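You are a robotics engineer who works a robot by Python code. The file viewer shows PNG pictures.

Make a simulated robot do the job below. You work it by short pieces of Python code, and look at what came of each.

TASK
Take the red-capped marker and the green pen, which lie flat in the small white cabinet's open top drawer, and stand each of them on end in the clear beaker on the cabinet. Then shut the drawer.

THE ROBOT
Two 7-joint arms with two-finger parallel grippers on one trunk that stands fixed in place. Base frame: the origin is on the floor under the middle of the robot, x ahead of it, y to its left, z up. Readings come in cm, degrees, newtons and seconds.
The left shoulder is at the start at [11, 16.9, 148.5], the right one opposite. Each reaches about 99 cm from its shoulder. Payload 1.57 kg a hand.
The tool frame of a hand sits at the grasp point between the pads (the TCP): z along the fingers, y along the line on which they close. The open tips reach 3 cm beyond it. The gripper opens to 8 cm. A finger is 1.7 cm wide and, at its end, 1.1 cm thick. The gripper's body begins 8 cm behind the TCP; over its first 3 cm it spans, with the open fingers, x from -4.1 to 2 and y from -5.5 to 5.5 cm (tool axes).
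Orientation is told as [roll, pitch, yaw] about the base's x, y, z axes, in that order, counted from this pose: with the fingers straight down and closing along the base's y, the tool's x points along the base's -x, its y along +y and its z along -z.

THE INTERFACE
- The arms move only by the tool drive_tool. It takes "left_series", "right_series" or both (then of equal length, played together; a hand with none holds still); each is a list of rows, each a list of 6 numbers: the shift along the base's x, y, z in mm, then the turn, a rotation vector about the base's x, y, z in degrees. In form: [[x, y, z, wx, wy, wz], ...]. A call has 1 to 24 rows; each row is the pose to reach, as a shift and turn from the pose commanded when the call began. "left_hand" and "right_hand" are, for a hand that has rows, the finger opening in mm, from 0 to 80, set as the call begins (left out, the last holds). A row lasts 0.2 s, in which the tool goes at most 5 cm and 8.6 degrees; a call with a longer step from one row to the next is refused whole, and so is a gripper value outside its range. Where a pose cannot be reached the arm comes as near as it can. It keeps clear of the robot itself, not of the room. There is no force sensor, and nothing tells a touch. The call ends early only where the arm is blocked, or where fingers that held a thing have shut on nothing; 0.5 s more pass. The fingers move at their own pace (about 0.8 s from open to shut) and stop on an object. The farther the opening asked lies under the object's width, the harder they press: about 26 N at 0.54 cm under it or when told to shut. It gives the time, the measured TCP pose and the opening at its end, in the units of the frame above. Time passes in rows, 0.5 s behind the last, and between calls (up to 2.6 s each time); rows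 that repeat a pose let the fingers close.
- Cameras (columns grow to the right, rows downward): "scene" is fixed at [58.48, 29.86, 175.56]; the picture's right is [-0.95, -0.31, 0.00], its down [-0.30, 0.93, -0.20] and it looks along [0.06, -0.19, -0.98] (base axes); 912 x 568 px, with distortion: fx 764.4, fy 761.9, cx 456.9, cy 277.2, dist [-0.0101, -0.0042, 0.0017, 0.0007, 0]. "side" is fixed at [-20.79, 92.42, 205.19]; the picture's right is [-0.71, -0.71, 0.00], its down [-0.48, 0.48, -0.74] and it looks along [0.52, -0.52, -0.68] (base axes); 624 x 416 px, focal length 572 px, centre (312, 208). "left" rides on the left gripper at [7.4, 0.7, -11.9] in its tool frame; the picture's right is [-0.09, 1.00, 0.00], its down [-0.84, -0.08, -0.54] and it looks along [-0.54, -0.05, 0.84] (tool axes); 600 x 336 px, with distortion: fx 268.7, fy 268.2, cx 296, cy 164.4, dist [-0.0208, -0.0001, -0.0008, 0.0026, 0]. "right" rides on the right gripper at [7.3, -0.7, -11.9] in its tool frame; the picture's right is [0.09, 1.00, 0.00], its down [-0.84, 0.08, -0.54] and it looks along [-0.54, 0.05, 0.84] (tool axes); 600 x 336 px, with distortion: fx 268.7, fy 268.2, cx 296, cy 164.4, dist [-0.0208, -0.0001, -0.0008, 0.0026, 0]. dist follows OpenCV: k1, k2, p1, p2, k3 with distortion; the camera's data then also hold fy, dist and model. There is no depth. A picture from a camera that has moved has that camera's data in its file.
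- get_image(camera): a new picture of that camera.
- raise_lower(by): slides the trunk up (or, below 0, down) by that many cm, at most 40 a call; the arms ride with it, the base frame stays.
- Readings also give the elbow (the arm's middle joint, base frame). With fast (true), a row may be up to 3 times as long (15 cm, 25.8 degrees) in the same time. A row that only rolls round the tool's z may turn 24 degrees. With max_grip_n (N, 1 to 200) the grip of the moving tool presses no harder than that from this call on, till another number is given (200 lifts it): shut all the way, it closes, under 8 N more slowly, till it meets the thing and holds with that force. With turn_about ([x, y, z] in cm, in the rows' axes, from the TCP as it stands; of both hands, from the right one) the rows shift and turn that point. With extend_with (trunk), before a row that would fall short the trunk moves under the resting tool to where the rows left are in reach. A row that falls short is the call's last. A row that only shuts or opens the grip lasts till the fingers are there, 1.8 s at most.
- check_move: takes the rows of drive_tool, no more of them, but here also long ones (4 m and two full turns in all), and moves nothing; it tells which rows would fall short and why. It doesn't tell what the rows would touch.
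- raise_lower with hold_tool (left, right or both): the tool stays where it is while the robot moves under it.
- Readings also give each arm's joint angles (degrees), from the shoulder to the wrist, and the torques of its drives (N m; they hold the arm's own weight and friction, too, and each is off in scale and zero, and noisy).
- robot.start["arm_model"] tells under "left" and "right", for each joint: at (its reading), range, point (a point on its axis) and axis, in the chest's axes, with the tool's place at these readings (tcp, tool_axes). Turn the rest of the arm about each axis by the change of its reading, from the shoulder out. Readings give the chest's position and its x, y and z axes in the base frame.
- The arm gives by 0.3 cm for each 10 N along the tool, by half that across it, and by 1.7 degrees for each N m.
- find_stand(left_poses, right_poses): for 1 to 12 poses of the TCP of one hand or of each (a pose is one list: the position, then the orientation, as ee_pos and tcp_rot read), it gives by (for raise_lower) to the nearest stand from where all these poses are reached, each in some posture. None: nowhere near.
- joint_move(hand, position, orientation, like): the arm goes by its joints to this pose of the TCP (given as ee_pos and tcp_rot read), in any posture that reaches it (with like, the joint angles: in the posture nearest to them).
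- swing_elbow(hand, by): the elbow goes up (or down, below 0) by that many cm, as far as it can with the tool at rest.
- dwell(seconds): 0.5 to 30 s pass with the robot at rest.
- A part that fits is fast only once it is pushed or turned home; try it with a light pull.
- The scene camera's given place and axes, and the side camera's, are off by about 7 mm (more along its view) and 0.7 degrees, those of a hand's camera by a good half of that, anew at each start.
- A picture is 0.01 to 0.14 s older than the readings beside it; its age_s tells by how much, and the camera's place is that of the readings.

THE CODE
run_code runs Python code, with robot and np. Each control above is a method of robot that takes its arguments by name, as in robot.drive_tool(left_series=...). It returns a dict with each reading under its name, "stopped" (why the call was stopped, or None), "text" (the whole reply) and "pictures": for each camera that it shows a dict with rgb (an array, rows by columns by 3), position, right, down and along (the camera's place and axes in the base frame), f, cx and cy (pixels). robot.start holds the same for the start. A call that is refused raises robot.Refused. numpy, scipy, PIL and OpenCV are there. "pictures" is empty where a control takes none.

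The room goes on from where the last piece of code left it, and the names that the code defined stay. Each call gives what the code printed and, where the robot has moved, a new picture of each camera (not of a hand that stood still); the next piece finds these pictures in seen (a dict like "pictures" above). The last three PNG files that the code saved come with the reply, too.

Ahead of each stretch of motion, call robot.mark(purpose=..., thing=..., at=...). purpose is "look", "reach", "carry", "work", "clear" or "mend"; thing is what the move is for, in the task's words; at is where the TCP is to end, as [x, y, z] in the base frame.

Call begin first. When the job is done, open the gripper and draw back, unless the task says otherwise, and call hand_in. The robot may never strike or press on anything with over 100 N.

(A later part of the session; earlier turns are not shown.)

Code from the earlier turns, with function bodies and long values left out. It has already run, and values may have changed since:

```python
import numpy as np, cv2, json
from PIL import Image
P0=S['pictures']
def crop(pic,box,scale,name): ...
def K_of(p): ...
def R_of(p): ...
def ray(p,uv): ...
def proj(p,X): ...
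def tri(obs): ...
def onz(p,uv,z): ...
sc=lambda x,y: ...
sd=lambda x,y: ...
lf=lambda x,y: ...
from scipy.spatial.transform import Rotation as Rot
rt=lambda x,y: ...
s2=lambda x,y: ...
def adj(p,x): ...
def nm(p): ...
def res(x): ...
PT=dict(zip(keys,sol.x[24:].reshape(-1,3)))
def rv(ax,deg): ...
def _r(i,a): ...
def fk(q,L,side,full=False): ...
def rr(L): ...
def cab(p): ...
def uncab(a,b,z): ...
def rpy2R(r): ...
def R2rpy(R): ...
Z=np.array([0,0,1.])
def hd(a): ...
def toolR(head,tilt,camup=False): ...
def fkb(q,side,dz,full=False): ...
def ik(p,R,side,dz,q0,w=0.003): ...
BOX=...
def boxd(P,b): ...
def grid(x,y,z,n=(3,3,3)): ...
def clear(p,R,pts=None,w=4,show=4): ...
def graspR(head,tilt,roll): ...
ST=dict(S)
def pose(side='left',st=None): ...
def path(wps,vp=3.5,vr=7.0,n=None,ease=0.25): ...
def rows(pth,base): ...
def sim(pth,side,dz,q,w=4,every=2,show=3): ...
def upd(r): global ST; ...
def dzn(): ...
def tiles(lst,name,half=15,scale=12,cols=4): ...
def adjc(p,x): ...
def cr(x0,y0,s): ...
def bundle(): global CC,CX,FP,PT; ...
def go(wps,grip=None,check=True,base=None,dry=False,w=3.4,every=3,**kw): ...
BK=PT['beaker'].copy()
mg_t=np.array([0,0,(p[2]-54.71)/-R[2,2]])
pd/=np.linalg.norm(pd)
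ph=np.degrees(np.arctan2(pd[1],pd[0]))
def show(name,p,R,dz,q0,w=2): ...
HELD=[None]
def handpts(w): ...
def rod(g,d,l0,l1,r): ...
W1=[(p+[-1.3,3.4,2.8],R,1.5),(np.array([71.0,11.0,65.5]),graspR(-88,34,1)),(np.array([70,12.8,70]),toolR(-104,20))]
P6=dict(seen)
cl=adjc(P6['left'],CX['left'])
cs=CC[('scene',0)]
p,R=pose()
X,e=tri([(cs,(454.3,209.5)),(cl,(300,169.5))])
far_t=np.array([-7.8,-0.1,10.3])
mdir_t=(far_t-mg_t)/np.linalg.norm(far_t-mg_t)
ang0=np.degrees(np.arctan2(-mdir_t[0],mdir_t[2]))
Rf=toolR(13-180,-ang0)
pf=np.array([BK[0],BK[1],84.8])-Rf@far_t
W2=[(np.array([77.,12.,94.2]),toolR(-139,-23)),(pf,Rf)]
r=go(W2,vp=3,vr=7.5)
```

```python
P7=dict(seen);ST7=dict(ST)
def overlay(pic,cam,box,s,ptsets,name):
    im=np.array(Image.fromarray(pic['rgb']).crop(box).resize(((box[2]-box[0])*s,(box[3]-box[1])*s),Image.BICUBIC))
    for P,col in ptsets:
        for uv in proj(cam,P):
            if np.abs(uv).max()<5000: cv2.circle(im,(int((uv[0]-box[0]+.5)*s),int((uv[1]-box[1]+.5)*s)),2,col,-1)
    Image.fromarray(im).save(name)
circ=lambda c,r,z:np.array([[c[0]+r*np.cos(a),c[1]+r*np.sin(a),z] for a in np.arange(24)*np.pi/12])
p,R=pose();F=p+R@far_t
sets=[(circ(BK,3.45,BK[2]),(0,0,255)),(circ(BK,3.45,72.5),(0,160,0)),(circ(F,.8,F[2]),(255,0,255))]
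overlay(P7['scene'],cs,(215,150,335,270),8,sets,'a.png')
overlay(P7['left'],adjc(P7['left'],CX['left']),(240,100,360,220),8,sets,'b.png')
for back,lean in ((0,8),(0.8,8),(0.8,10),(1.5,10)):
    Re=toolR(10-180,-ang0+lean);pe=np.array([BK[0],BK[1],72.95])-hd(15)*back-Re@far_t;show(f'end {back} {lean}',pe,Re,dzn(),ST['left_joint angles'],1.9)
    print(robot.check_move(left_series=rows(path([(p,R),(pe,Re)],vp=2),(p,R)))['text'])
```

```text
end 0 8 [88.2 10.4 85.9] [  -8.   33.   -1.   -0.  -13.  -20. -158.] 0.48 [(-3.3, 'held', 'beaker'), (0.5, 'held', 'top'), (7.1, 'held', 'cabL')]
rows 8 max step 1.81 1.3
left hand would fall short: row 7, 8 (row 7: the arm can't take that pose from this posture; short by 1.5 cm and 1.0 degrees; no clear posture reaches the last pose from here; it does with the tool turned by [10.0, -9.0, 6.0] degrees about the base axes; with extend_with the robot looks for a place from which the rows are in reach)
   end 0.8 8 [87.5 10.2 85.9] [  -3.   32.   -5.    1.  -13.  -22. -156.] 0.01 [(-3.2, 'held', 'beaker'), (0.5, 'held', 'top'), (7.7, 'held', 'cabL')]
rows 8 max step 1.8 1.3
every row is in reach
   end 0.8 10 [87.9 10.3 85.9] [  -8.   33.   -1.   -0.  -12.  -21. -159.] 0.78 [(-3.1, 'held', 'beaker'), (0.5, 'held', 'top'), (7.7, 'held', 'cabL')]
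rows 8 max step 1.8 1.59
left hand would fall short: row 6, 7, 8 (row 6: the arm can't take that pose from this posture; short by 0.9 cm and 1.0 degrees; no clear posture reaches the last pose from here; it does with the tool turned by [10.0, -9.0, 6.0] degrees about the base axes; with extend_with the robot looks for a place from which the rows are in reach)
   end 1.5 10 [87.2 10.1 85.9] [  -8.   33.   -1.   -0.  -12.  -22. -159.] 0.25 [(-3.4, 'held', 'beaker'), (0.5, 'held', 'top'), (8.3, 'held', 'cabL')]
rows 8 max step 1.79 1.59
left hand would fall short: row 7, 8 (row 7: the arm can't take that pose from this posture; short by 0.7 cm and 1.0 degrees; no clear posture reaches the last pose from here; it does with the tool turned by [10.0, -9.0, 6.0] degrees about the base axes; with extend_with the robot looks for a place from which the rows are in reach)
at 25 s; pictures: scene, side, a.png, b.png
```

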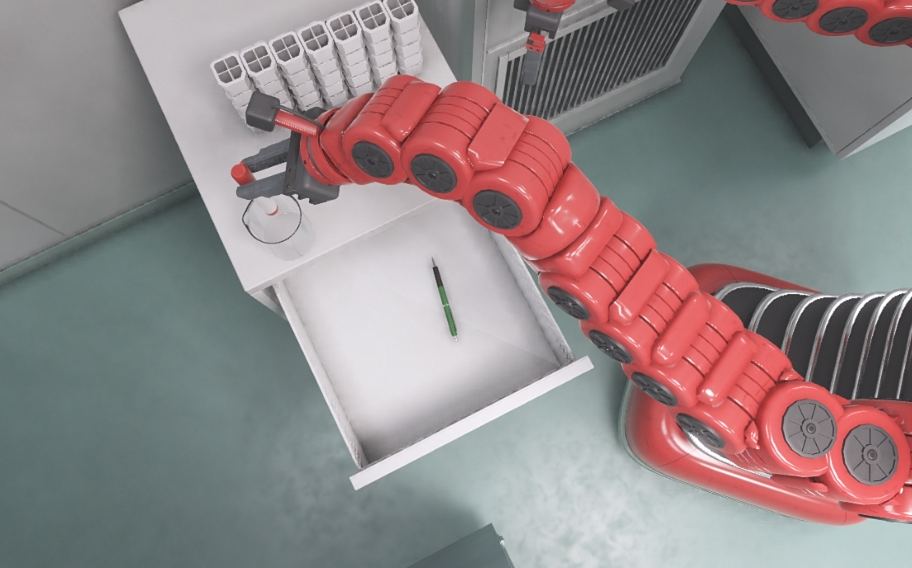

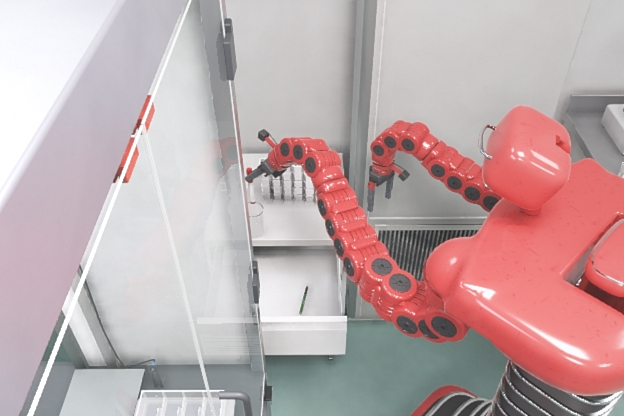

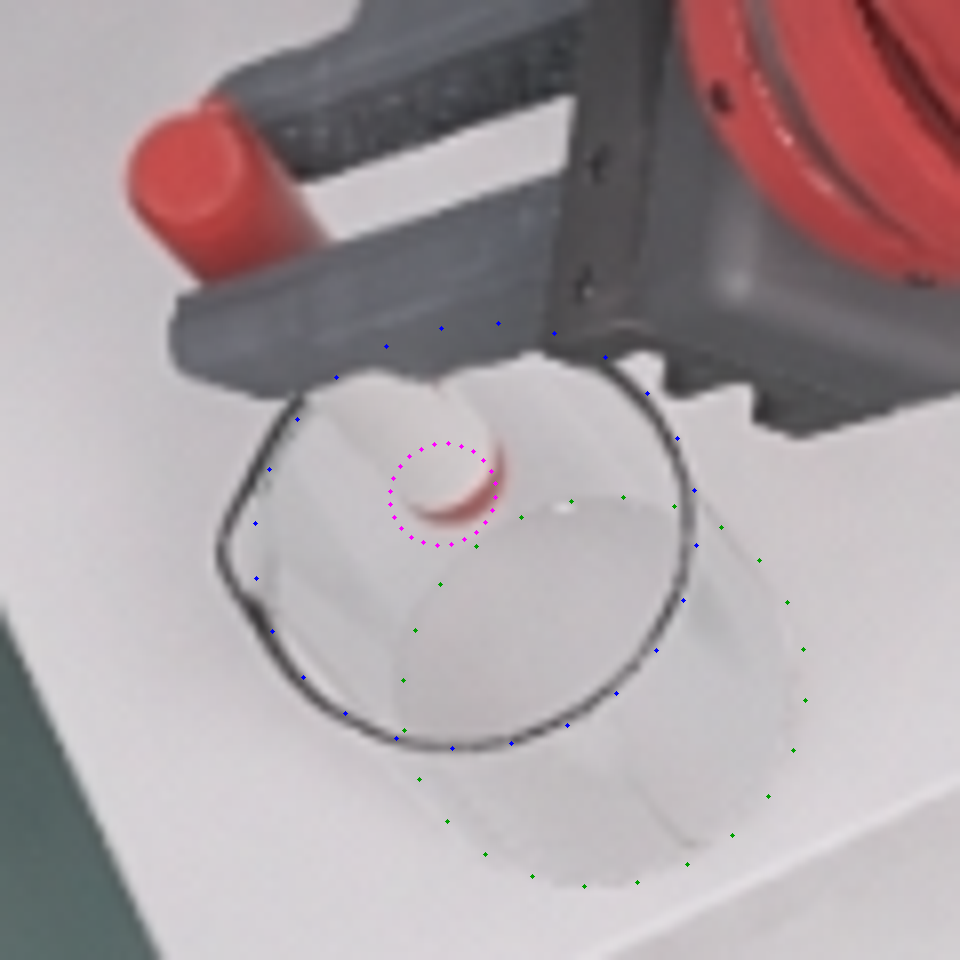

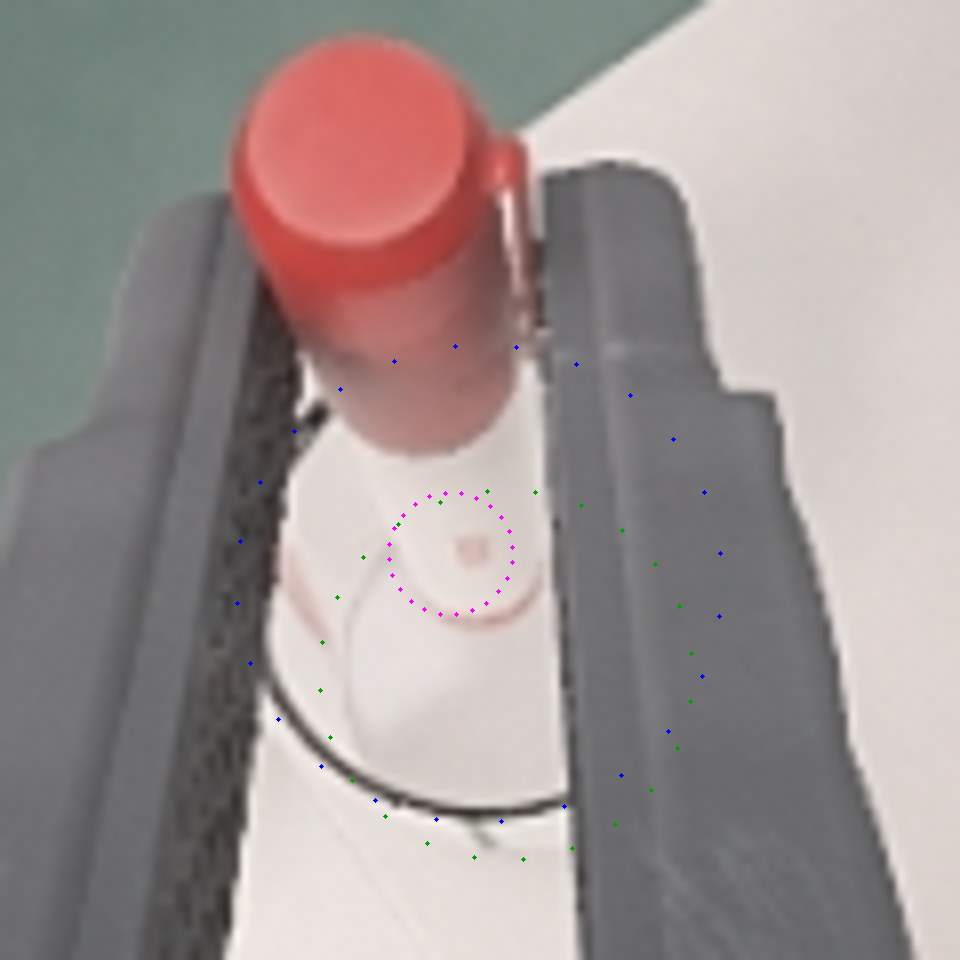

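```python
far_t=np.array([-7.8,0.2,10.3])
def leanR(h,a): return rv(np.cross(Z,hd(h)),a)
for h,a in ((-60,12),(-75,12),(-70,11)):
    for pt in (5,-5,-12):
        Re=leanR(h,a)@toolR(pt-180,-ang0);pe=np.array([BK[0],BK[1],73.0])-Re@far_t
        q,e=ik(pe,Re,'left',dzn(),np.array(ST['left_joint angles']));print(h,a,pt,pe,q.round(0),round(e,2),[c for c in clear(pe,Re,fkb(q,'left',dzn())[2],4.5,8) if c[1]!='held'][:2])
```

```text
-60 12 5 [87.75  8.24 85.71] [ -10.   32.   -3.    0.  -23.  -21. -160.] 0.05 [(0.6, 'fing', 'beaker'), (8.8, 'fing', 'stack')]
-60 12 -5 [87.79  8.56 85.76] [   3.   32.   -9.    2.  -14.  -21. -172.] 0.01 [(0.6, 'fing', 'beaker'), (9.0, 'fing', 'stack')]
-60 12 -12 [87.85  8.78 85.8 ] [  16.   35.  -17.   -3.   -6.  -18. -172.] 1.56 [(0.6, 'fing', 'beaker'), (9.0, 'body', 'beaker')]
-75 12 5 [87.11  7.98 85.61] [   4.   30.  -13.    4.  -29.  -23. -157.] 0.0 [(0.6, 'fing', 'beaker'), (9.0, 'fing', 'stack')]
-75 12 -5 [87.14  8.3  85.68] [  12.   29.  -16.    5.  -20.  -23. -169.] 0.0 [(0.6, 'fing', 'beaker'), (9.2, 'body', 'beaker')]
-75 12 -12 [87.2   8.52 85.72] [  19.   35.  -19.   -3.   -7.  -17. -172.] 0.34 [(0.6, 'fing', 'beaker'), (9.1, 'body', 'beaker')]
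-70 11 5 [87.25  8.26 85.68] [   4.   30.  -12.    4.  -26.  -23. -157.] 0.0 [(0.6, 'fing', 'beaker'), (9.1, 'body', 'beaker')]
-70 11 -5 [87.29  8.58 85.74] [  11.   30.  -15.    4.  -18.  -23. -170.] 0.0 [(0.6, 'fing', 'beaker'), (9.2, 'body', 'beaker')]
-70 11 -12 [87.35  8.79 85.77] [  19.   35.  -19.   -3.   -6.  -17. -172.] 0.69 [(0.6, 'fing', 'beaker'), (9.1, 'body', 'beaker')]
at 25 s; pictures: none, as the robot has not moved
```

```python
p,R=pose()
Re=leanR(-70,11)@toolR(5-180,-ang0);foot=np.array([BK[0],BK[1],72.95]);pe=foot-Re@far_t
def slerp(A,B,s): return Rot.from_rotvec(Rot.from_matrix(B@A.T).as_rotvec()*s).as_matrix()@A
Rm=slerp(R,Re,0.85);pm=foot+[0,0,2.0]-Rm@far_t
r=go([(pm,Rm),(pe,Re,2.0)],vp=2.2)
p,R=pose();print('foot',p+R@far_t)
```

```text
rows 8 max step 2.35 2.8
every row is in reach
time: 27.5
left_ee_pos: [87.18, 8.04, 85.61]
left_tcp_rot: [-14.6, 41.8, 174.6]
left_gripper_width: 1.91
left_joint angles: [8.4, 32.2, -15.3, 0.0, -25.8, -20.6, -151.3]
left_joint torques: [-0.15, 17.35, 1.14, 4.97, -0.74, 0.66, 0.01]
left_elbow: [51.81, 9.59, 104.5]
right_ee_pos: [63.91, -23.25, 81.17]
right_tcp_rot: [0.1, 0.1, 0.0]
right_gripper_width: 7.99
right_joint angles: [61.8, 28.8, -36.9, 7.2, -3.8, -39.2, 10.3]
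right_joint torques: [0.13, 8.74, -0.6, 2.81, 0.05, -0.01, 0.04]
right_elbow: [44.66, -26.63, 103.41]
left joints allow a turn about the tool's z of: [20.0, -340.0]
trunk travel left (down, up): [-47.9, 41.1]
chest position: [0.34, -0.1, 108.1]
chest axes: [[1.0, 0.0, -0.0035], [0.0, 1.0, 0.0006], [0.0035, -0.0006, 1.0]]
aim [87.25  8.26 85.63] [-14.27  41.62 175.14] stopped None
foot [88.26 10.35 72.94]
at 28 s; pictures: scene, left, side
```

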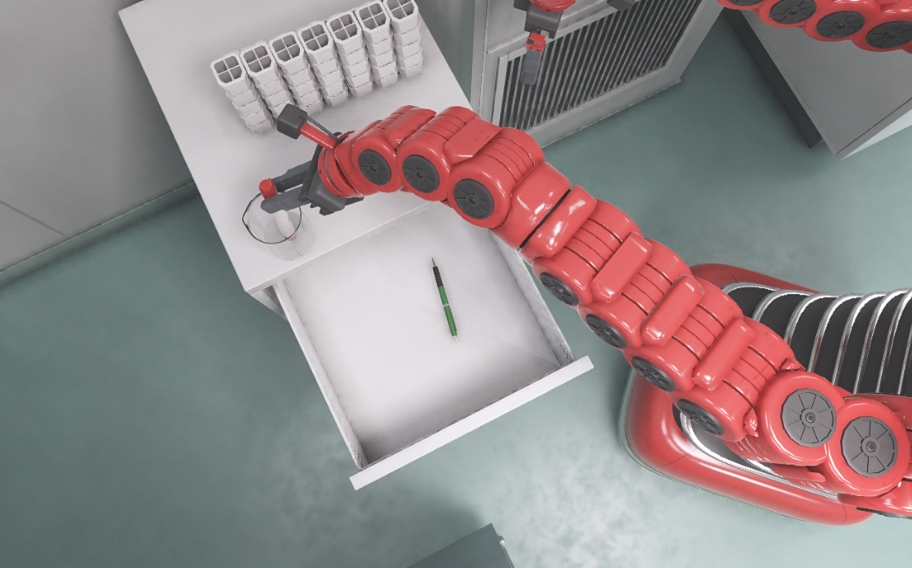

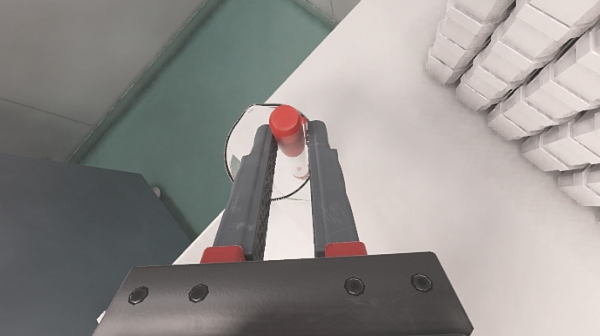

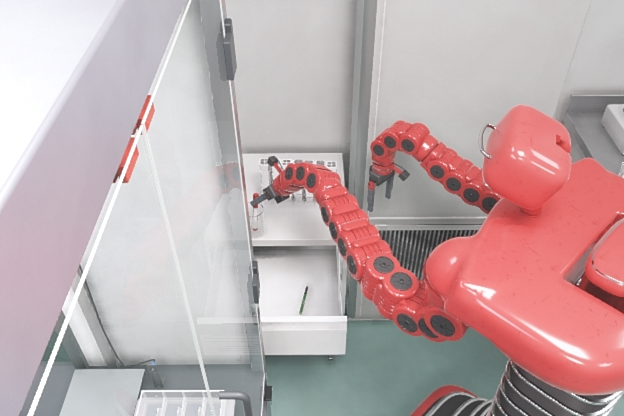

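```python
p,R=pose()
robot.mark(purpose='clear',thing='red-capped marker',at=[float(x) for x in p.round(1)])
r=upd(robot.drive_tool(left_series=[[0]*6],left_hand=40))
```

```text
time: 28.3
left_ee_pos: [87.15, 8.16, 85.54]
left_tcp_rot: [-14.7, 41.7, 174.6]
left_gripper_width: 3.98
left_joint angles: [8.3, 32.2, -15.2, -0.1, -25.7, -20.5, -151.3]
left_joint torques: [-0.19, 16.83, 1.12, 4.16, -0.74, 0.44, 0.05]
left_elbow: [52.01, 9.49, 104.44]
right_ee_pos: [63.92, -23.23, 81.18]
right_tcp_rot: [0.1, 0.1, 0.0]
right_gripper_width: 7.99
right_joint angles: [61.7, 28.8, -36.9, 7.2, -3.8, -39.2, 10.3]
right_joint torques: [-0.32, 8.77, -0.86, 3.71, 0.01, -0.04, 0.06]
right_elbow: [44.66, -26.63, 103.41]
left joints allow a turn about the tool's z of: [20.0, -340.0]
trunk travel left (down, up): [-47.9, 41.1]
chest position: [0.34, -0.1, 108.1]
chest axes: [[1.0, 0.0, -0.0035], [0.0, 1.0, 0.0006], [0.0035, -0.0006, 1.0]]
at 28 s; pictures: scene, left, side
```

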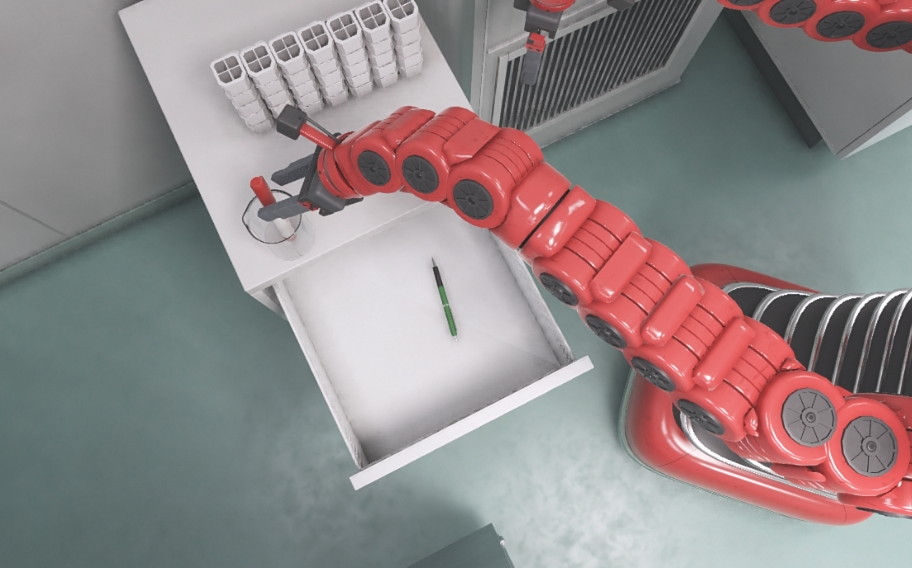

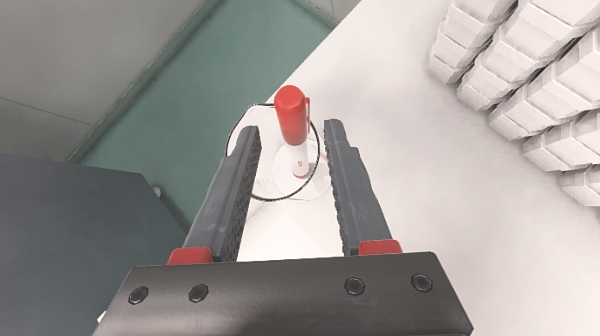

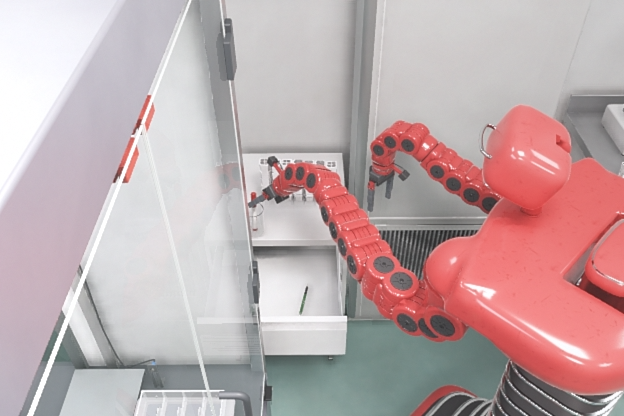

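```python
P8=dict(seen);ST8=dict(ST);HELD[0]=None
cl=adjc(P8['left'],CX['left'])
tiles([(P8['scene'],(258,184)),(P8['scene'],(288,232)),(P8['left'],(290,97)),(P8['left'],(300,170))],'a.png',15,12,4)
MT,e=tri([(cs,(256.8,182.5)),(cl,(289,96))]);print('marker top',MT,e,MT-BK)
MF=onz(cl,(300.5,169.5),72.9);print('foot',MF,MF-BK)
mc=cab(MT);BOX['marker']=((mc[0]-1.1,mc[0]+1.1),(mc[1]-1.1,mc[1]+2.2),(81,86.5))
print('pen now',proj(cs,[PT['pen_tip'],PT['pen_gend']]))
tiles([(P8['scene'],(434,262)),(P0['scene'],(434,262)),(P8['scene'],(454,335)),(P0['scene'],(454,335))],'b.png')
Rp=toolR(ph,5);FL=53.82
tipP=PT['pen_tip']-pd*3.15;tipP[2]=FL+0.2;pP=tipP-3*Rp[:,2]
p,R=pose()
Ra=slerp(R,Rp,0.1);Rb=slerp(R,Rp,0.62)
W3=[(p+[-5,0,2.6],Ra,1.2),(np.array([69.3,9.0,80.]),Rb),(pP-3.0*Rp[:,2],Rp)]
go(W3,dry=True,w=4,every=1,vp=3.6,vr=7.6,n=23,ease=.2)
```

```text
marker top [90.48  8.02 86.09] [0.05, 0.05] [ 2.2  -2.5   4.12]
foot [88.25 10.52 72.9 ] [-0.03 -0.01 -9.07]
pen now [[431.37 256.02]
 [454.62 335.41]]
rows 23 max step 3.07 7.01
0 [86.3  8.2 86.1] [  12.   33.  -18.    0.  -26.  -22. -148.] 0.0 [(0.8, 'fing', 'marker'), (1.1, 'fing', 'beaker'), (8.7, 'body', 'marker'), (9.9, 'body', 'beaker')]
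1 [85.1  8.2 86.9] [  17.   33.  -21.    0.  -25.  -23. -144.] 0.0 [(1.6, 'fing', 'marker'), (1.9, 'fing', 'beaker'), (10.1, 'body', 'marker'), (10.7, 'fing', 'stack')]
2 [83.6  8.2 87.8] [  21.   34.  -25.    1.  -24.  -24. -139.] 0.0 [(2.5, 'fing', 'marker'), (3.0, 'fing', 'beaker'), (11.4, 'body', 'marker'), (11.8, 'fing', 'stack')]
3 [82.   8.2 88.1] [  24.   34.  -27.    1.  -23.  -26. -133.] 0.0 [(3.6, 'fing', 'marker'), (3.8, 'fing', 'beaker'), (12.5, 'body', 'marker'), (12.6, 'fing', 'top')]
4 [80.3  8.2 88. ] [  27.   34.  -29.    1.  -22.  -27. -127.] 0.0 [(4.6, 'fing', 'beaker'), (5.0, 'fing', 'marker'), (12.6, 'fing', 'top'), (13.3, 'body', 'marker')]
5 [78.6  8.3 87.7] [  29.   34.  -31.    2.  -21.  -28. -120.] 0.0 [(5.2, 'fing', 'beaker'), (6.4, 'fing', 'marker'), (12.3, 'fing', 'top'), (14.1, 'body', 'marker')]
6 [76.9  8.3 87.2] [  32.   34.  -33.    2.  -20.  -29. -114.] 0.0 [(5.8, 'fing', 'beaker'), (7.8, 'fing', 'marker'), (11.9, 'fing', 'top'), (14.7, 'body', 'marker')]
7 [75.2  8.5 86.5] [  34.   34.  -34.    2.  -19.  -31. -107.] 0.0 [(6.6, 'fing', 'beaker'), (9.3, 'fing', 'marker'), (11.3, 'fing', 'top'), (15.3, 'body', 'marker')]
8 [73.7  8.6 85.7] [  35.   34.  -36.    3.  -17.  -32. -100.] 0.0 [(7.6, 'fing', 'beaker'), (10.6, 'fing', 'top'), (10.7, 'fing', 'marker'), (15.7, 'body', 'beaker')]
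9 [72.3  8.7 84.7] [ 35.  31. -36.   5. -24. -34. -97.] 0.01 [(8.6, 'fing', 'beaker'), (9.9, 'fing', 'top'), (12.0, 'fing', 'marker'), (15.7, 'body', 'beaker')]
10 [71.2  8.8 83.7] [ 35.  29. -36.   7. -30. -36. -94.] 0.01 [(9.3, 'fing', 'top'), (9.7, 'fing', 'beaker'), (13.1, 'fing', 'marker'), (15.5, 'body', 'beaker')]
11 [70.2  8.9 82.5] [ 35.  28. -36.   7. -30. -36. -89.] 0.0 [(8.6, 'fing', 'top'), (10.6, 'fing', 'beaker'), (14.1, 'fing', 'marker'), (15.3, 'body', 'beaker')]
12 [69.6  9.  81.3] [ 35.  27. -35.   7. -29. -37. -83.] 0.0 [(8.0, 'fing', 'top'), (11.3, 'fing', 'beaker'), (14.9, 'body', 'beaker'), (14.9, 'fing', 'marker')]
13 [69.3  9.  80. ] [ 34.  27. -34.   7. -28. -37. -78.] 0.0 [(7.3, 'fing', 'top'), (11.7, 'fing', 'beaker'), (14.3, 'body', 'beaker'), (15.1, 'body', 'top')]
14 [69.2  8.9 78.5] [ 32.  26. -32.   8. -27. -37. -73.] 0.0 [(6.4, 'fing', 'top'), (11.8, 'fing', 'beaker'), (13.7, 'body', 'beaker'), (13.8, 'body', 'top')]
15 [69.1  8.7 76.5] [ 30.  25. -31.   8. -25. -37. -68.] 0.0 [(5.7, 'fing', 'top'), (12.0, 'body', 'top'), (12.0, 'fing', 'beaker'), (12.3, 'fing', 'sideR')]
16 [69.   8.4 74. ] [ 29.  25. -29.   8. -24. -36. -63.] 0.0 [(5.4, 'fing', 'top'), (9.9, 'body', 'top'), (10.6, 'fing', 'sideR'), (12.1, 'fing', 'beaker')]
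17 [68.9  8.1 71.2] [ 27.  24. -27.   8. -22. -35. -58.] 0.0 [(5.1, 'fing', 'top'), (7.5, 'body', 'top'), (9.0, 'fing', 'sideR'), (10.4, 'wrist', 'top')]
18 [68.9  7.6 68.2] [ 24.  23. -24.   8. -20. -34. -53.] 0.0 [(5.0, 'body', 'top'), (5.1, 'fing', 'top'), (7.6, 'fing', 'sideR'), (8.0, 'wrist', 'top')]
19 [68.8  7.2 65.5] [ 21.  22. -22.   7. -17. -33. -49.] 0.0 [(3.4, 'body', 'top'), (5.2, 'fing', 'top'), (6.0, 'wrist', 'top'), (6.9, 'fing', 'sideR')]
20 [68.8  6.8 63.1] [ 19.  22. -19.   7. -14. -31. -46.] 0.0 [(3.1, 'body', 'top'), (4.6, 'wrist', 'top'), (5.4, 'fing', 'top'), (6.2, 'fing', 'floor')]
21 [68.8  6.6 61.3] [ 16.  22. -17.   6. -11. -30. -44.] 0.0 [(3.0, 'body', 'top'), (3.8, 'wrist', 'top'), (4.4, 'fing', 'floor'), (5.6, 'fing', 'top')]
22 [68.8  6.4 60. ] [ 14.  22. -15.   6.  -9. -29. -42.] 0.0 [(3.1, 'body', 'top'), (3.1, 'fing', 'floor'), (3.5, 'wrist', 'top'), (5.9, 'fing', 'top')]
every row is in reach
at 28 s; pictures: scene, side, a.png, b.png
```

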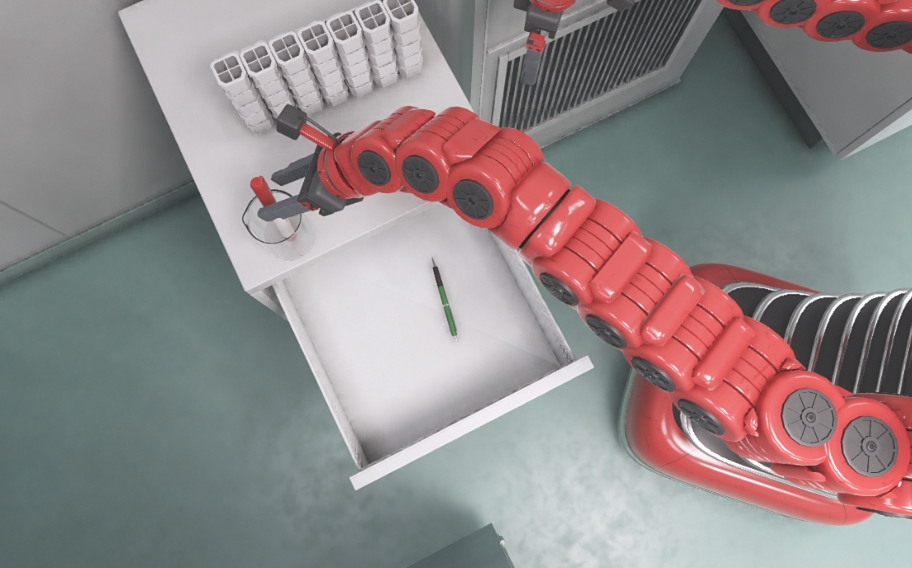

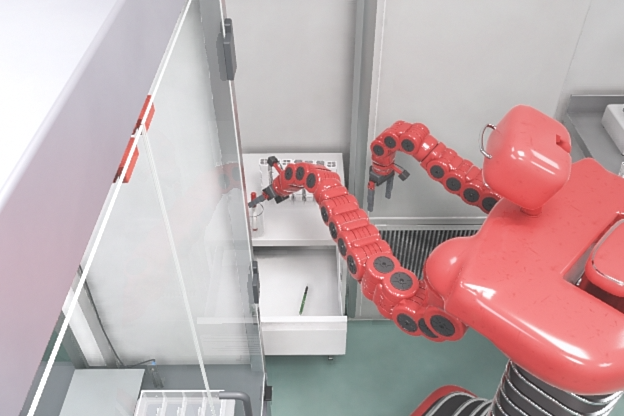

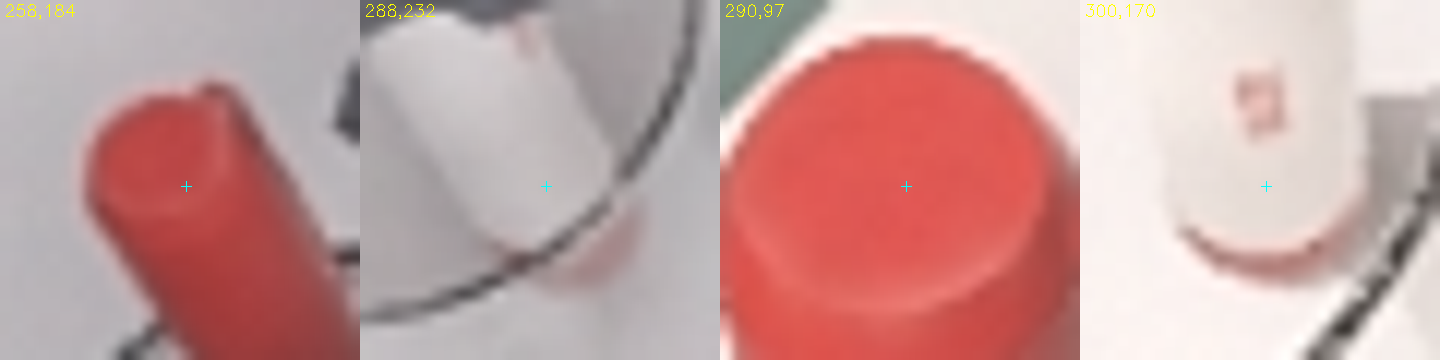

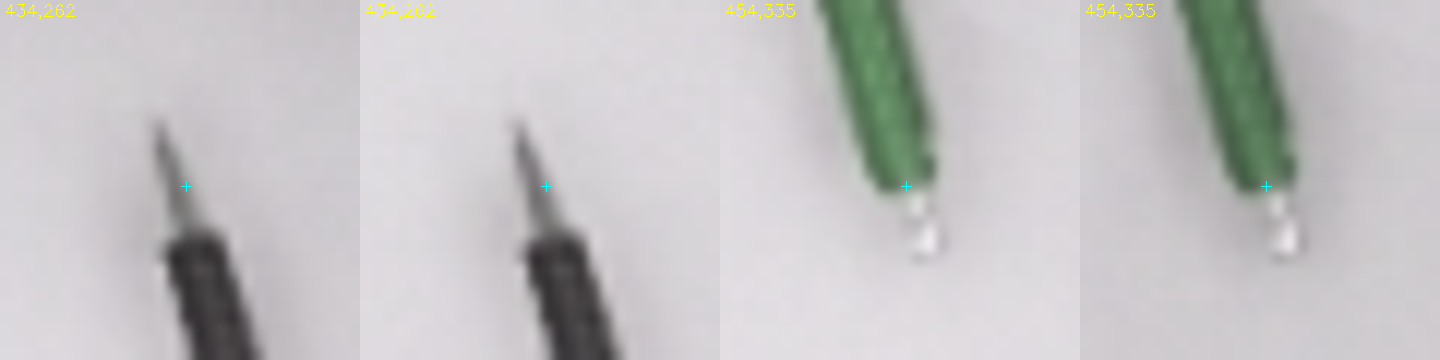

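```python
robot.mark(purpose='reach',thing='green pen',at=[float(x) for x in pP.round(1)])
W3=[(p+[-5,0,2.6],slerp(R,Rp,0.08),1.25),(np.array([69.6,9.0,80.]),Rb),(pP-2.5*Rp[:,2],Rp)]
r=go(W3,vp=3.6,vr=7.6,n=23,ease=.2)
```

```text
rows 23 max step 3.19 7.38
every row is in reach
time: 33.5
left_ee_pos: [69.15, 6.28, 59.62]
left_tcp_rot: [0.1, -4.9, -55.5]
left_gripper_width: 3.98
left_joint angles: [14.1, 23.0, -15.1, 3.8, -7.2, -27.7, -40.9]
left_joint torques: [0.54, 15.3, -1.55, 2.95, 0.03, -0.02, 0.02]
left_elbow: [49.33, 13.39, 90.03]
right_ee_pos: [63.91, -23.24, 81.18]
right_tcp_rot: [0.0, 0.1, 0.0]
right_gripper_width: 7.99
right_joint angles: [61.6, 28.9, -36.8, 7.3, -3.7, -39.4, 10.3]
right_joint torques: [-0.6, 8.34, -0.29, 3.59, 0.05, 0.04, 0.02]
right_elbow: [44.62, -27.11, 102.96]
left joints allow a turn about the tool's z of: [130.0, -220.0]
trunk travel left (down, up): [-47.9, 41.1]
chest position: [0.28, -0.12, 108.06]
chest axes: [[1.0, 0.0, -0.0033], [0.0, 1.0, 0.0005], [0.0033, -0.0005, 1.0]]
aim [68.84  6.33 59.5 ] [ -0.    -5.   -55.74] stopped None
at 34 s; pictures: scene, left, side
```

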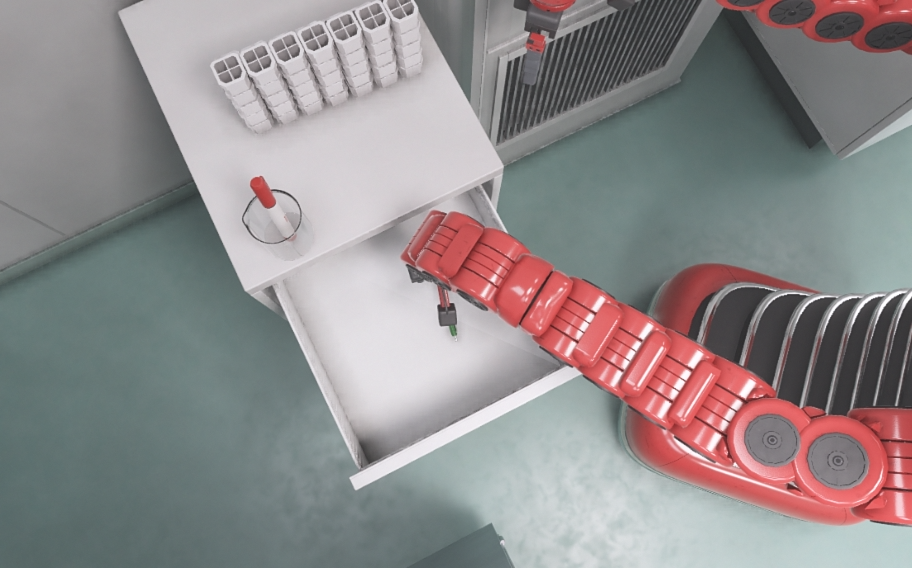

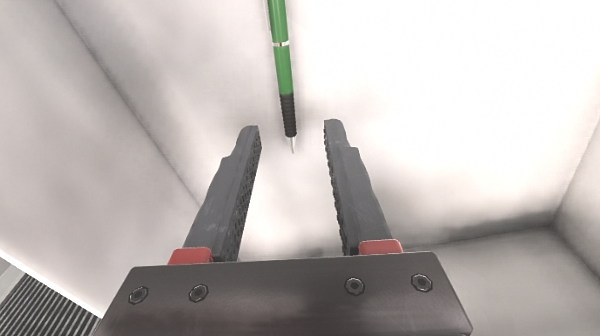

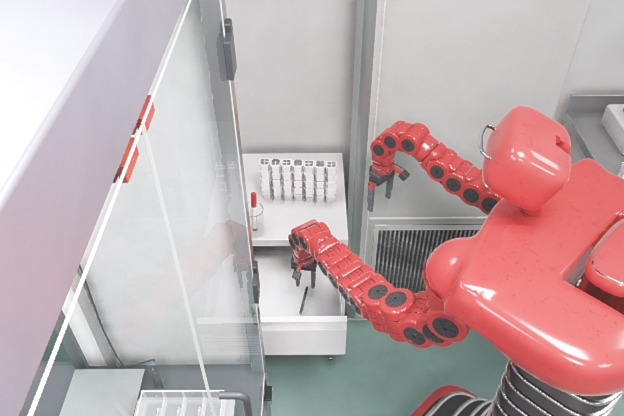

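```python
P9=dict(seen);ST9=dict(ST)
cl=adjc(P9['left'],CX['left'])
for k in ('pen_tip','pen_blk0','pen_blk1','pen_ring'):print(k,proj(cl,PT[k]))
tiles([(P9['left'],(293,150)),(P9['left'],(291,135)),(P9['left'],(287,95)),(P9['left'],(281,44))],'a.png')
```

```text
pen_tip [[291.8  154.98]]
pen_blk0 [[289.39 135.87]]
pen_blk1 [[284.65  94.55]]
pen_ring [[278.63  43.17]]
at 34 s; pictures: a.png
```

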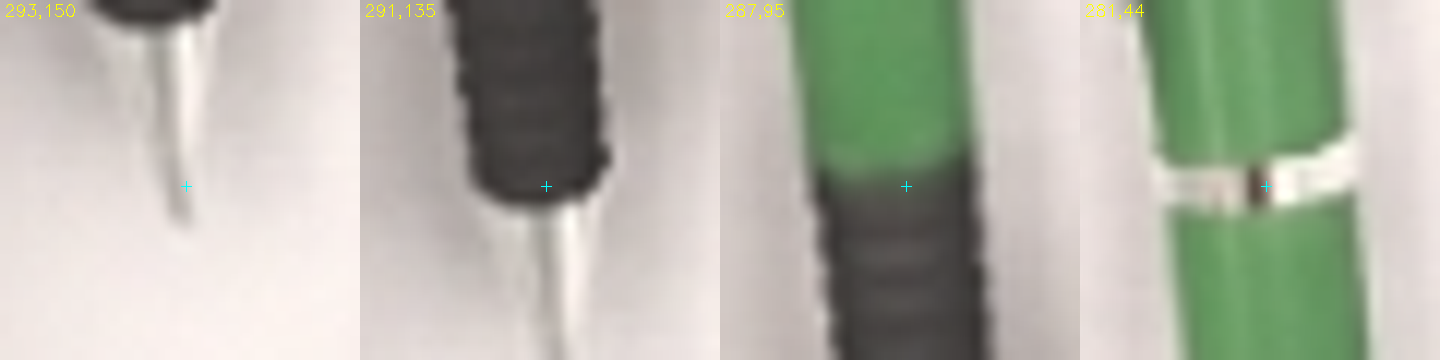

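```python
p,R=pose()
r=go([(pP+[0.05,0.1,0.05],Rp)],n=3)
if r and not r['stopped']:
    r=upd(robot.drive_tool(left_series=[[0]*6],left_hand=0))
```

```text
rows 3 max step 1.01 0.11
every row is in reach
time: 34.7
left_ee_pos: [68.91, 6.33, 57.06]
left_tcp_rot: [0.0, -4.9, -56.1]
left_gripper_width: 3.98
left_joint angles: [10.6, 23.7, -12.6, 1.6, -4.9, -25.1, -41.8]
left_joint torques: [-0.4, 15.54, -0.84, 3.34, 0.17, -0.11, -0.02]
left_elbow: [49.96, 12.95, 89.21]
right_ee_pos: [63.91, -23.22, 81.19]
right_tcp_rot: [0.0, 0.1, 0.0]
right_gripper_width: 7.99
right_joint angles: [61.5, 28.9, -36.8, 7.3, -3.7, -39.4, 10.3]
right_joint torques: [-0.12, 8.5, -0.46, 3.39, 0.01, 0.01, 0.01]
right_elbow: [44.62, -27.11, 102.96]
left joints allow a turn about the tool's z of: [130.0, -220.0]
trunk travel left (down, up): [-47.9, 41.1]
chest position: [0.28, -0.13, 108.06]
chest axes: [[1.0, 0.0001, -0.0033], [-0.0001, 1.0, 0.0005], [0.0033, -0.0005, 1.0]]
aim [69.01  6.25 57.06] [ -0.    -5.   -55.74] stopped None
time: 35.8
left_ee_pos: [68.92, 6.28, 57.03]
left_tcp_rot: [0.0, -4.9, -56.1]
left_gripper_width: 0.85
left_joint angles: [10.2, 23.8, -12.3, 1.5, -4.7, -25.0, -41.9]
left_joint torques: [0.22, 15.9, -0.99, 3.05, 0.03, 0.13, 0.06]
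left_elbow: [49.84, 12.65, 89.25]
right_ee_pos: [63.91, -23.23, 81.18]
right_tcp_rot: [0.0, 0.1, 0.0]
right_gripper_width: 7.99
right_joint angles: [61.5, 28.9, -36.8, 7.3, -3.7, -39.4, 10.3]
right_joint torques: [0.0, 8.73, -0.77, 3.52, 0.02, -0.04, 0.07]
right_elbow: [44.62, -27.11, 102.96]
left joints allow a turn about the tool's z of: [130.0, -220.0]
trunk travel left (down, up): [-47.9, 41.1]
chest position: [0.28, -0.13, 108.06]
chest axes: [[1.0, 0.0, -0.0034], [0.0, 1.0, 0.0005], [0.0034, -0.0005, 1.0]]
at 36 s; pictures: scene, left, side
```

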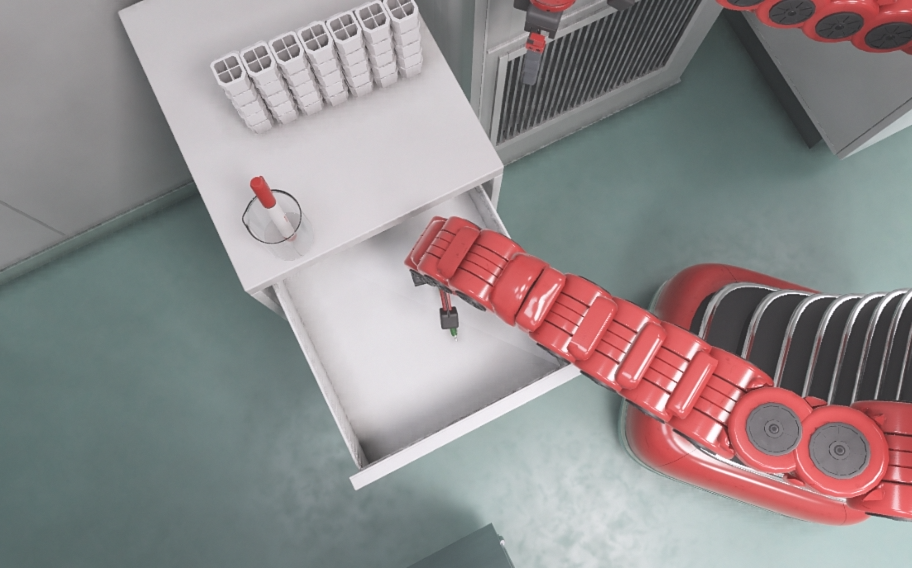

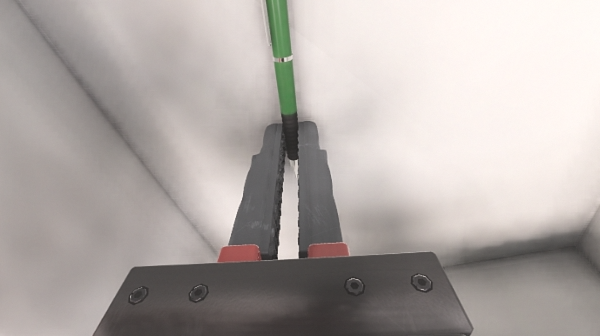

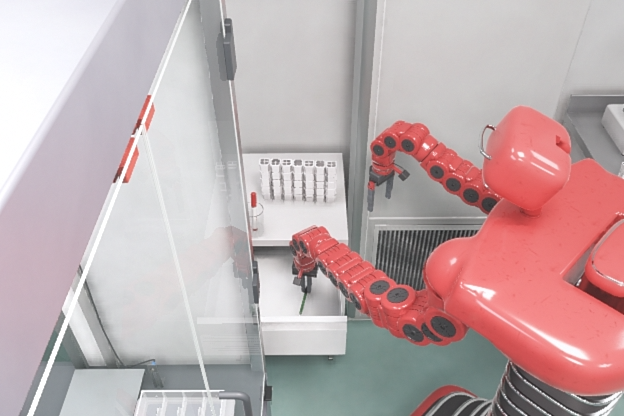

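```python
P10=dict(seen);ST10=dict(ST)
p,R=pose()
PB=onz(cs,(456,341),54.32);print('pen length',np.linalg.norm(PB-PT['pen_tip']))
pfar_t=R.T@(PB-p);ptip_t=R.T@(PT['pen_tip']-p);print(pfar_t,ptip_t)
pfar_t[1]=ptip_t[1]=0
pdir_t=(pfar_t-ptip_t)/np.linalg.norm(pfar_t-ptip_t);HELD[0]=rod(ptip_t,pdir_t,0,np.linalg.norm(pfar_t-ptip_t),.55)
footP=np.array([BK[0]+0.45,BK[1]+2.0,72.9])
Rq=toolR(-30,94.9);print(Rq@pdir_t)
Rq=leanR(-10,3)@Rq
pq=footP+[0,0,11.6]-Rq@pfar_t
W4=[(p+[-0.2,0.6,5],toolR(-56,7),1.5),(np.array([70.5,8.5,74.]),toolR(-50,25)),(np.array([79.,11.5,91.5]),toolR(-38,65)),(pq,Rq)]
go(W4,dry=True,w=.9,every=1,vp=4,vr=7.6,ease=.2)
Rq2=leanR(-10,7)@toolR(-30,94.9);show('down',footP-Rq2@pfar_t,Rq2,dzn(),[35,20,-20,11,50,-15,-60],2.2)
```

```text
pen length 14.265280448990337
[10.91 -0.07  1.78] [-3.31 -0.02  2.97]
[ 0. -0. -1.]
rows 17 max step 4.08 7.54
0 [68.8  6.4 57.9] [ 14.  24. -15.   2.  -6. -25. -41.] 0.0 [(0.8, 'held', 'floor'), (1.0, 'fing', 'floor'), (3.4, 'body', 'top'), (3.4, 'wrist', 'top')]
1 [68.7  6.6 59.4] [ 19.  24. -18.   2.  -7. -26. -40.] 0.0 [(2.2, 'held', 'floor'), (2.5, 'fing', 'floor'), (3.5, 'body', 'top'), (3.7, 'wrist', 'top')]
2 [68.7  6.8 61.6] [ 27.  24. -22.   2.  -8. -27. -39.] 0.0 [(3.6, 'body', 'top'), (4.3, 'held', 'floor'), (4.7, 'fing', 'floor'), (4.7, 'wrist', 'top')]
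3 [68.9  7.3 65. ] [ 37.  25. -28.   2.  -7. -27. -37.] 0.0 [(4.5, 'body', 'top'), (6.6, 'fing', 'top'), (7.0, 'held', 'floor'), (7.1, 'wrist', 'top')]
4 [69.5  7.8 69. ] [ 47.  25. -33.   3.  -5. -27. -36.] 0.0 [(3.9, 'held', 'top'), (6.0, 'fing', 'top'), (7.5, 'body', 'top'), (9.9, 'fing', 'sideR')]
5 [70.3  8.3 73. ] [ 52.  21. -36.   8. -13. -31. -40.] 0.01 [(2.7, 'held', 'top'), (5.0, 'fing', 'top'), (11.1, 'body', 'top'), (11.8, 'body', 'beaker')]
6 [71.2  8.9 76.5] [ 49.  17. -36.  13. -18. -33. -45.] 0.0 [(3.5, 'held', 'top'), (4.9, 'fing', 'top'), (10.9, 'held', 'beaker'), (11.1, 'fing', 'beaker')]
7 [72.4  9.4 80.1] [ 48.  17. -36.  15. -16. -33. -46.] 0.0 [(6.7, 'held', 'top'), (6.9, 'fing', 'top'), (9.4, 'held', 'beaker'), (9.6, 'fing', 'beaker')]
8 [73.9  9.9 83.7] [ 50.  17. -36.  15. -11. -33. -45.] 0.0 [(7.9, 'fing', 'beaker'), (7.9, 'held', 'beaker'), (9.1, 'held', 'top'), (9.5, 'fing', 'top')]
9 [75.5 10.4 87. ] [ 51.  17. -35.  16.  -5. -31. -44.] 0.0 [(7.1, 'fing', 'beaker'), (7.7, 'held', 'beaker'), (9.1, 'held', 'marker'), (9.6, 'fing', 'marker')]
10 [77.3 11.  89.6] [ 51.  17. -34.  16.   1. -29. -43.] 0.0 [(7.2, 'fing', 'beaker'), (7.4, 'held', 'beaker'), (8.1, 'fing', 'marker'), (8.2, 'held', 'marker')]
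11 [79.1 11.5 91.5] [ 50.  17. -33.  15.   7. -27. -44.] 0.0 [(6.3, 'held', 'beaker'), (7.4, 'fing', 'marker'), (7.7, 'held', 'marker'), (8.1, 'fing', 'beaker')]
12 [80.9 12.1 93. ] [ 49.  17. -31.  15.  14. -24. -46.] 0.0 [(4.5, 'held', 'beaker'), (6.6, 'held', 'marker'), (7.0, 'fing', 'marker'), (9.3, 'fing', 'beaker')]
13 [82.9 12.7 94.2] [ 47.  18. -28.  14.  23. -21. -49.] 0.0 [(2.1, 'held', 'beaker'), (5.2, 'held', 'marker'), (7.3, 'fing', 'marker'), (10.6, 'held', 'top')]
14 [84.7 13.2 94.9] [ 45.  19. -25.  13.  33. -17. -53.] 0.0 [(1.8, 'held', 'beaker'), (3.8, 'held', 'marker'), (7.7, 'fing', 'marker'), (11.3, 'held', 'top')]
15 [86.  13.5 95.2] [ 41.  19. -22.  12.  44. -15. -59.] 0.0 [(2.3, 'held', 'beaker'), (2.5, 'held', 'marker'), (8.1, 'fing', 'marker'), (11.2, 'cam', 'beaker')]
16 [86.9 13.8 95.3] [ 39.  20. -20.  11.  52. -14. -65.] 0.0 [(1.8, 'held', 'marker'), (2.5, 'held', 'beaker'), (8.2, 'fing', 'marker'), (10.0, 'cam', 'beaker')]
every row is in reach
   down [87.7 13.6 83.8] [ 29.  19. -12.   8.  75. -13. -85.] 0.01 [(-2.2, 'held', 'beaker'), (0.4, 'held', 'top')]
at 36 s; pictures: scene, side
```

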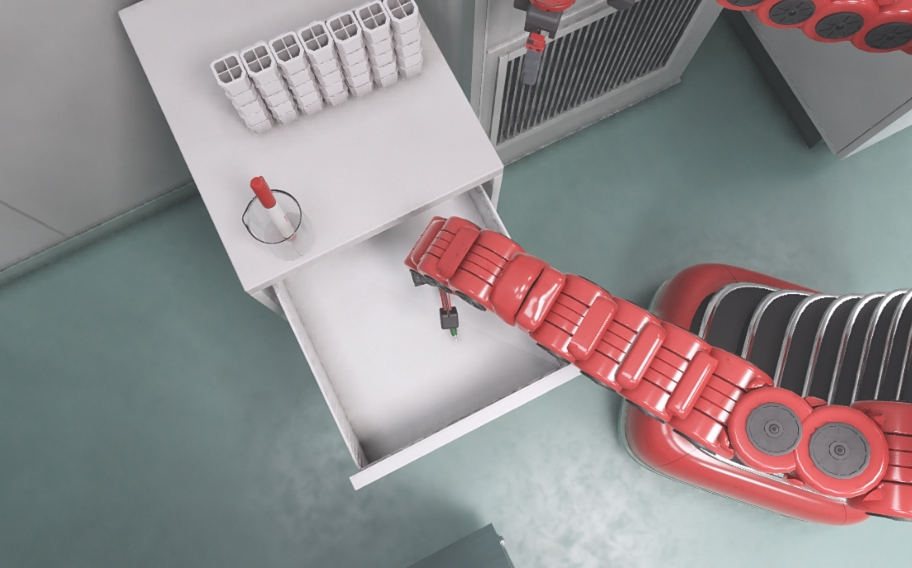

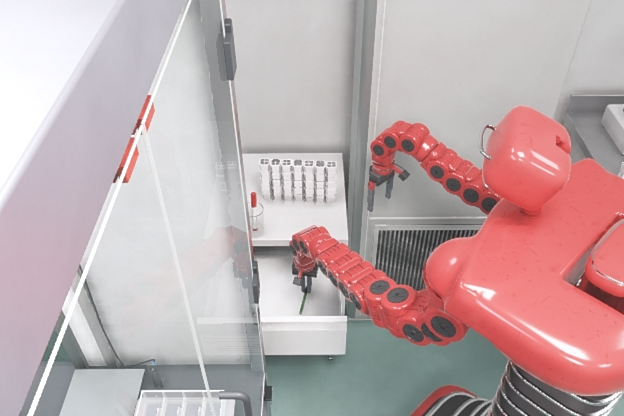

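```python
robot.mark(purpose='carry',thing='green pen',at=[87.7,13.6,83.8])
W4=[(p+[-0.2,0.6,5],toolR(-56,6.5),1.5),(np.array([70.5,8.7,74.]),toolR(-50,21)),(np.array([78.8,11.5,92.3]),toolR(-38,63)),(pq,Rq)]
r=go(W4,vp=4,vr=7.6,ease=.2,n=18)
```

```text
rows 18 max step 4.02 7.42
every row is in reach
time: 39.9
left_ee_pos: [86.99, 13.8, 95.28]
left_tcp_rot: [-153.9, -87.5, 124.0]
left_gripper_width: 0.85
left_joint angles: [41.3, 20.0, -21.6, 9.9, 53.3, -13.3, -66.9]
left_joint torques: [-0.24, 13.99, -3.26, 3.93, 1.07, 0.3, 0.0]
left_elbow: [46.27, 25.37, 89.8]
right_ee_pos: [63.85, -23.19, 81.09]
right_tcp_rot: [0.0, 0.1, 0.0]
right_gripper_width: 7.99
right_joint angles: [61.6, 28.8, -36.8, 7.2, -3.9, -39.3, 10.3]
right_joint torques: [0.31, 8.79, -0.58, 3.3, 0.03, 0.03, 0.01]
right_elbow: [44.24, -26.95, 103.47]
left joints allow a turn about the tool's z of: [110.0, -310.0]
trunk travel left (down, up): [-47.9, 41.1]
chest position: [0.34, -0.04, 108.23]
chest axes: [[1.0, 0.0002, -0.0033], [-0.0002, 1.0, 0.0001], [0.0033, -0.0001, 1.0]]
aim [86.94 13.78 95.34] [-153.75  -87.68  123.8 ] stopped None
at 40 s; pictures: scene, left, side
```

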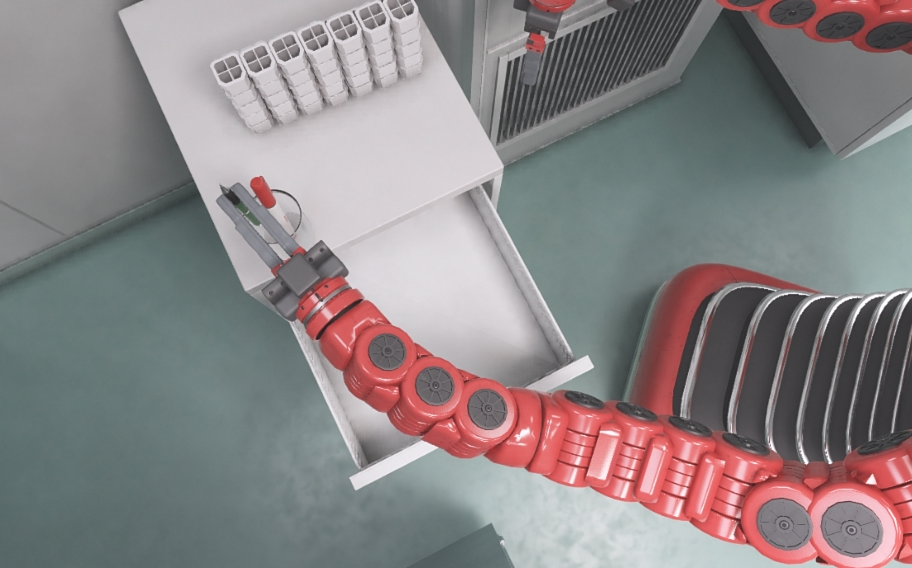

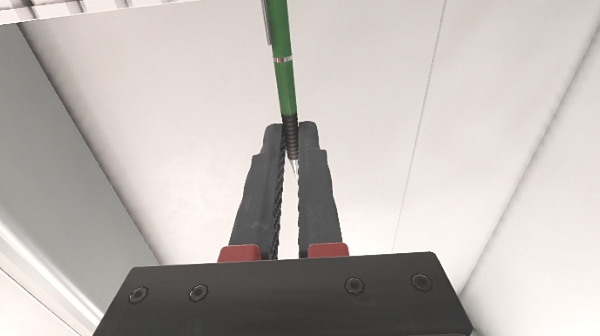

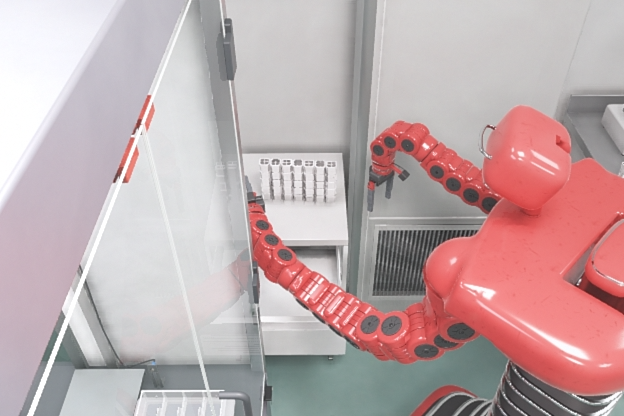

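```python
P11=dict(seen);ST11=dict(ST)
p,R=pose();ax=np.array([p+R@(ptip_t+(pfar_t-ptip_t)*s) for s in np.linspace(0,1,8)]);print(ax[-1]-BK)
sets=[(circ(BK,3.45,BK[2]),(0,0,255)),(ax,(255,0,255))]
overlay(P11['scene'],cs,(205,160,325,280),8,sets,'a.png')
overlay(P11['left'],adjc(P11['left'],CX['left']),(220,0,360,190),5,[(ax,(255,0,255))],'b.png')
```

```text
[0.52 1.99 2.48]
at 40 s; pictures: a.png, b.png
```

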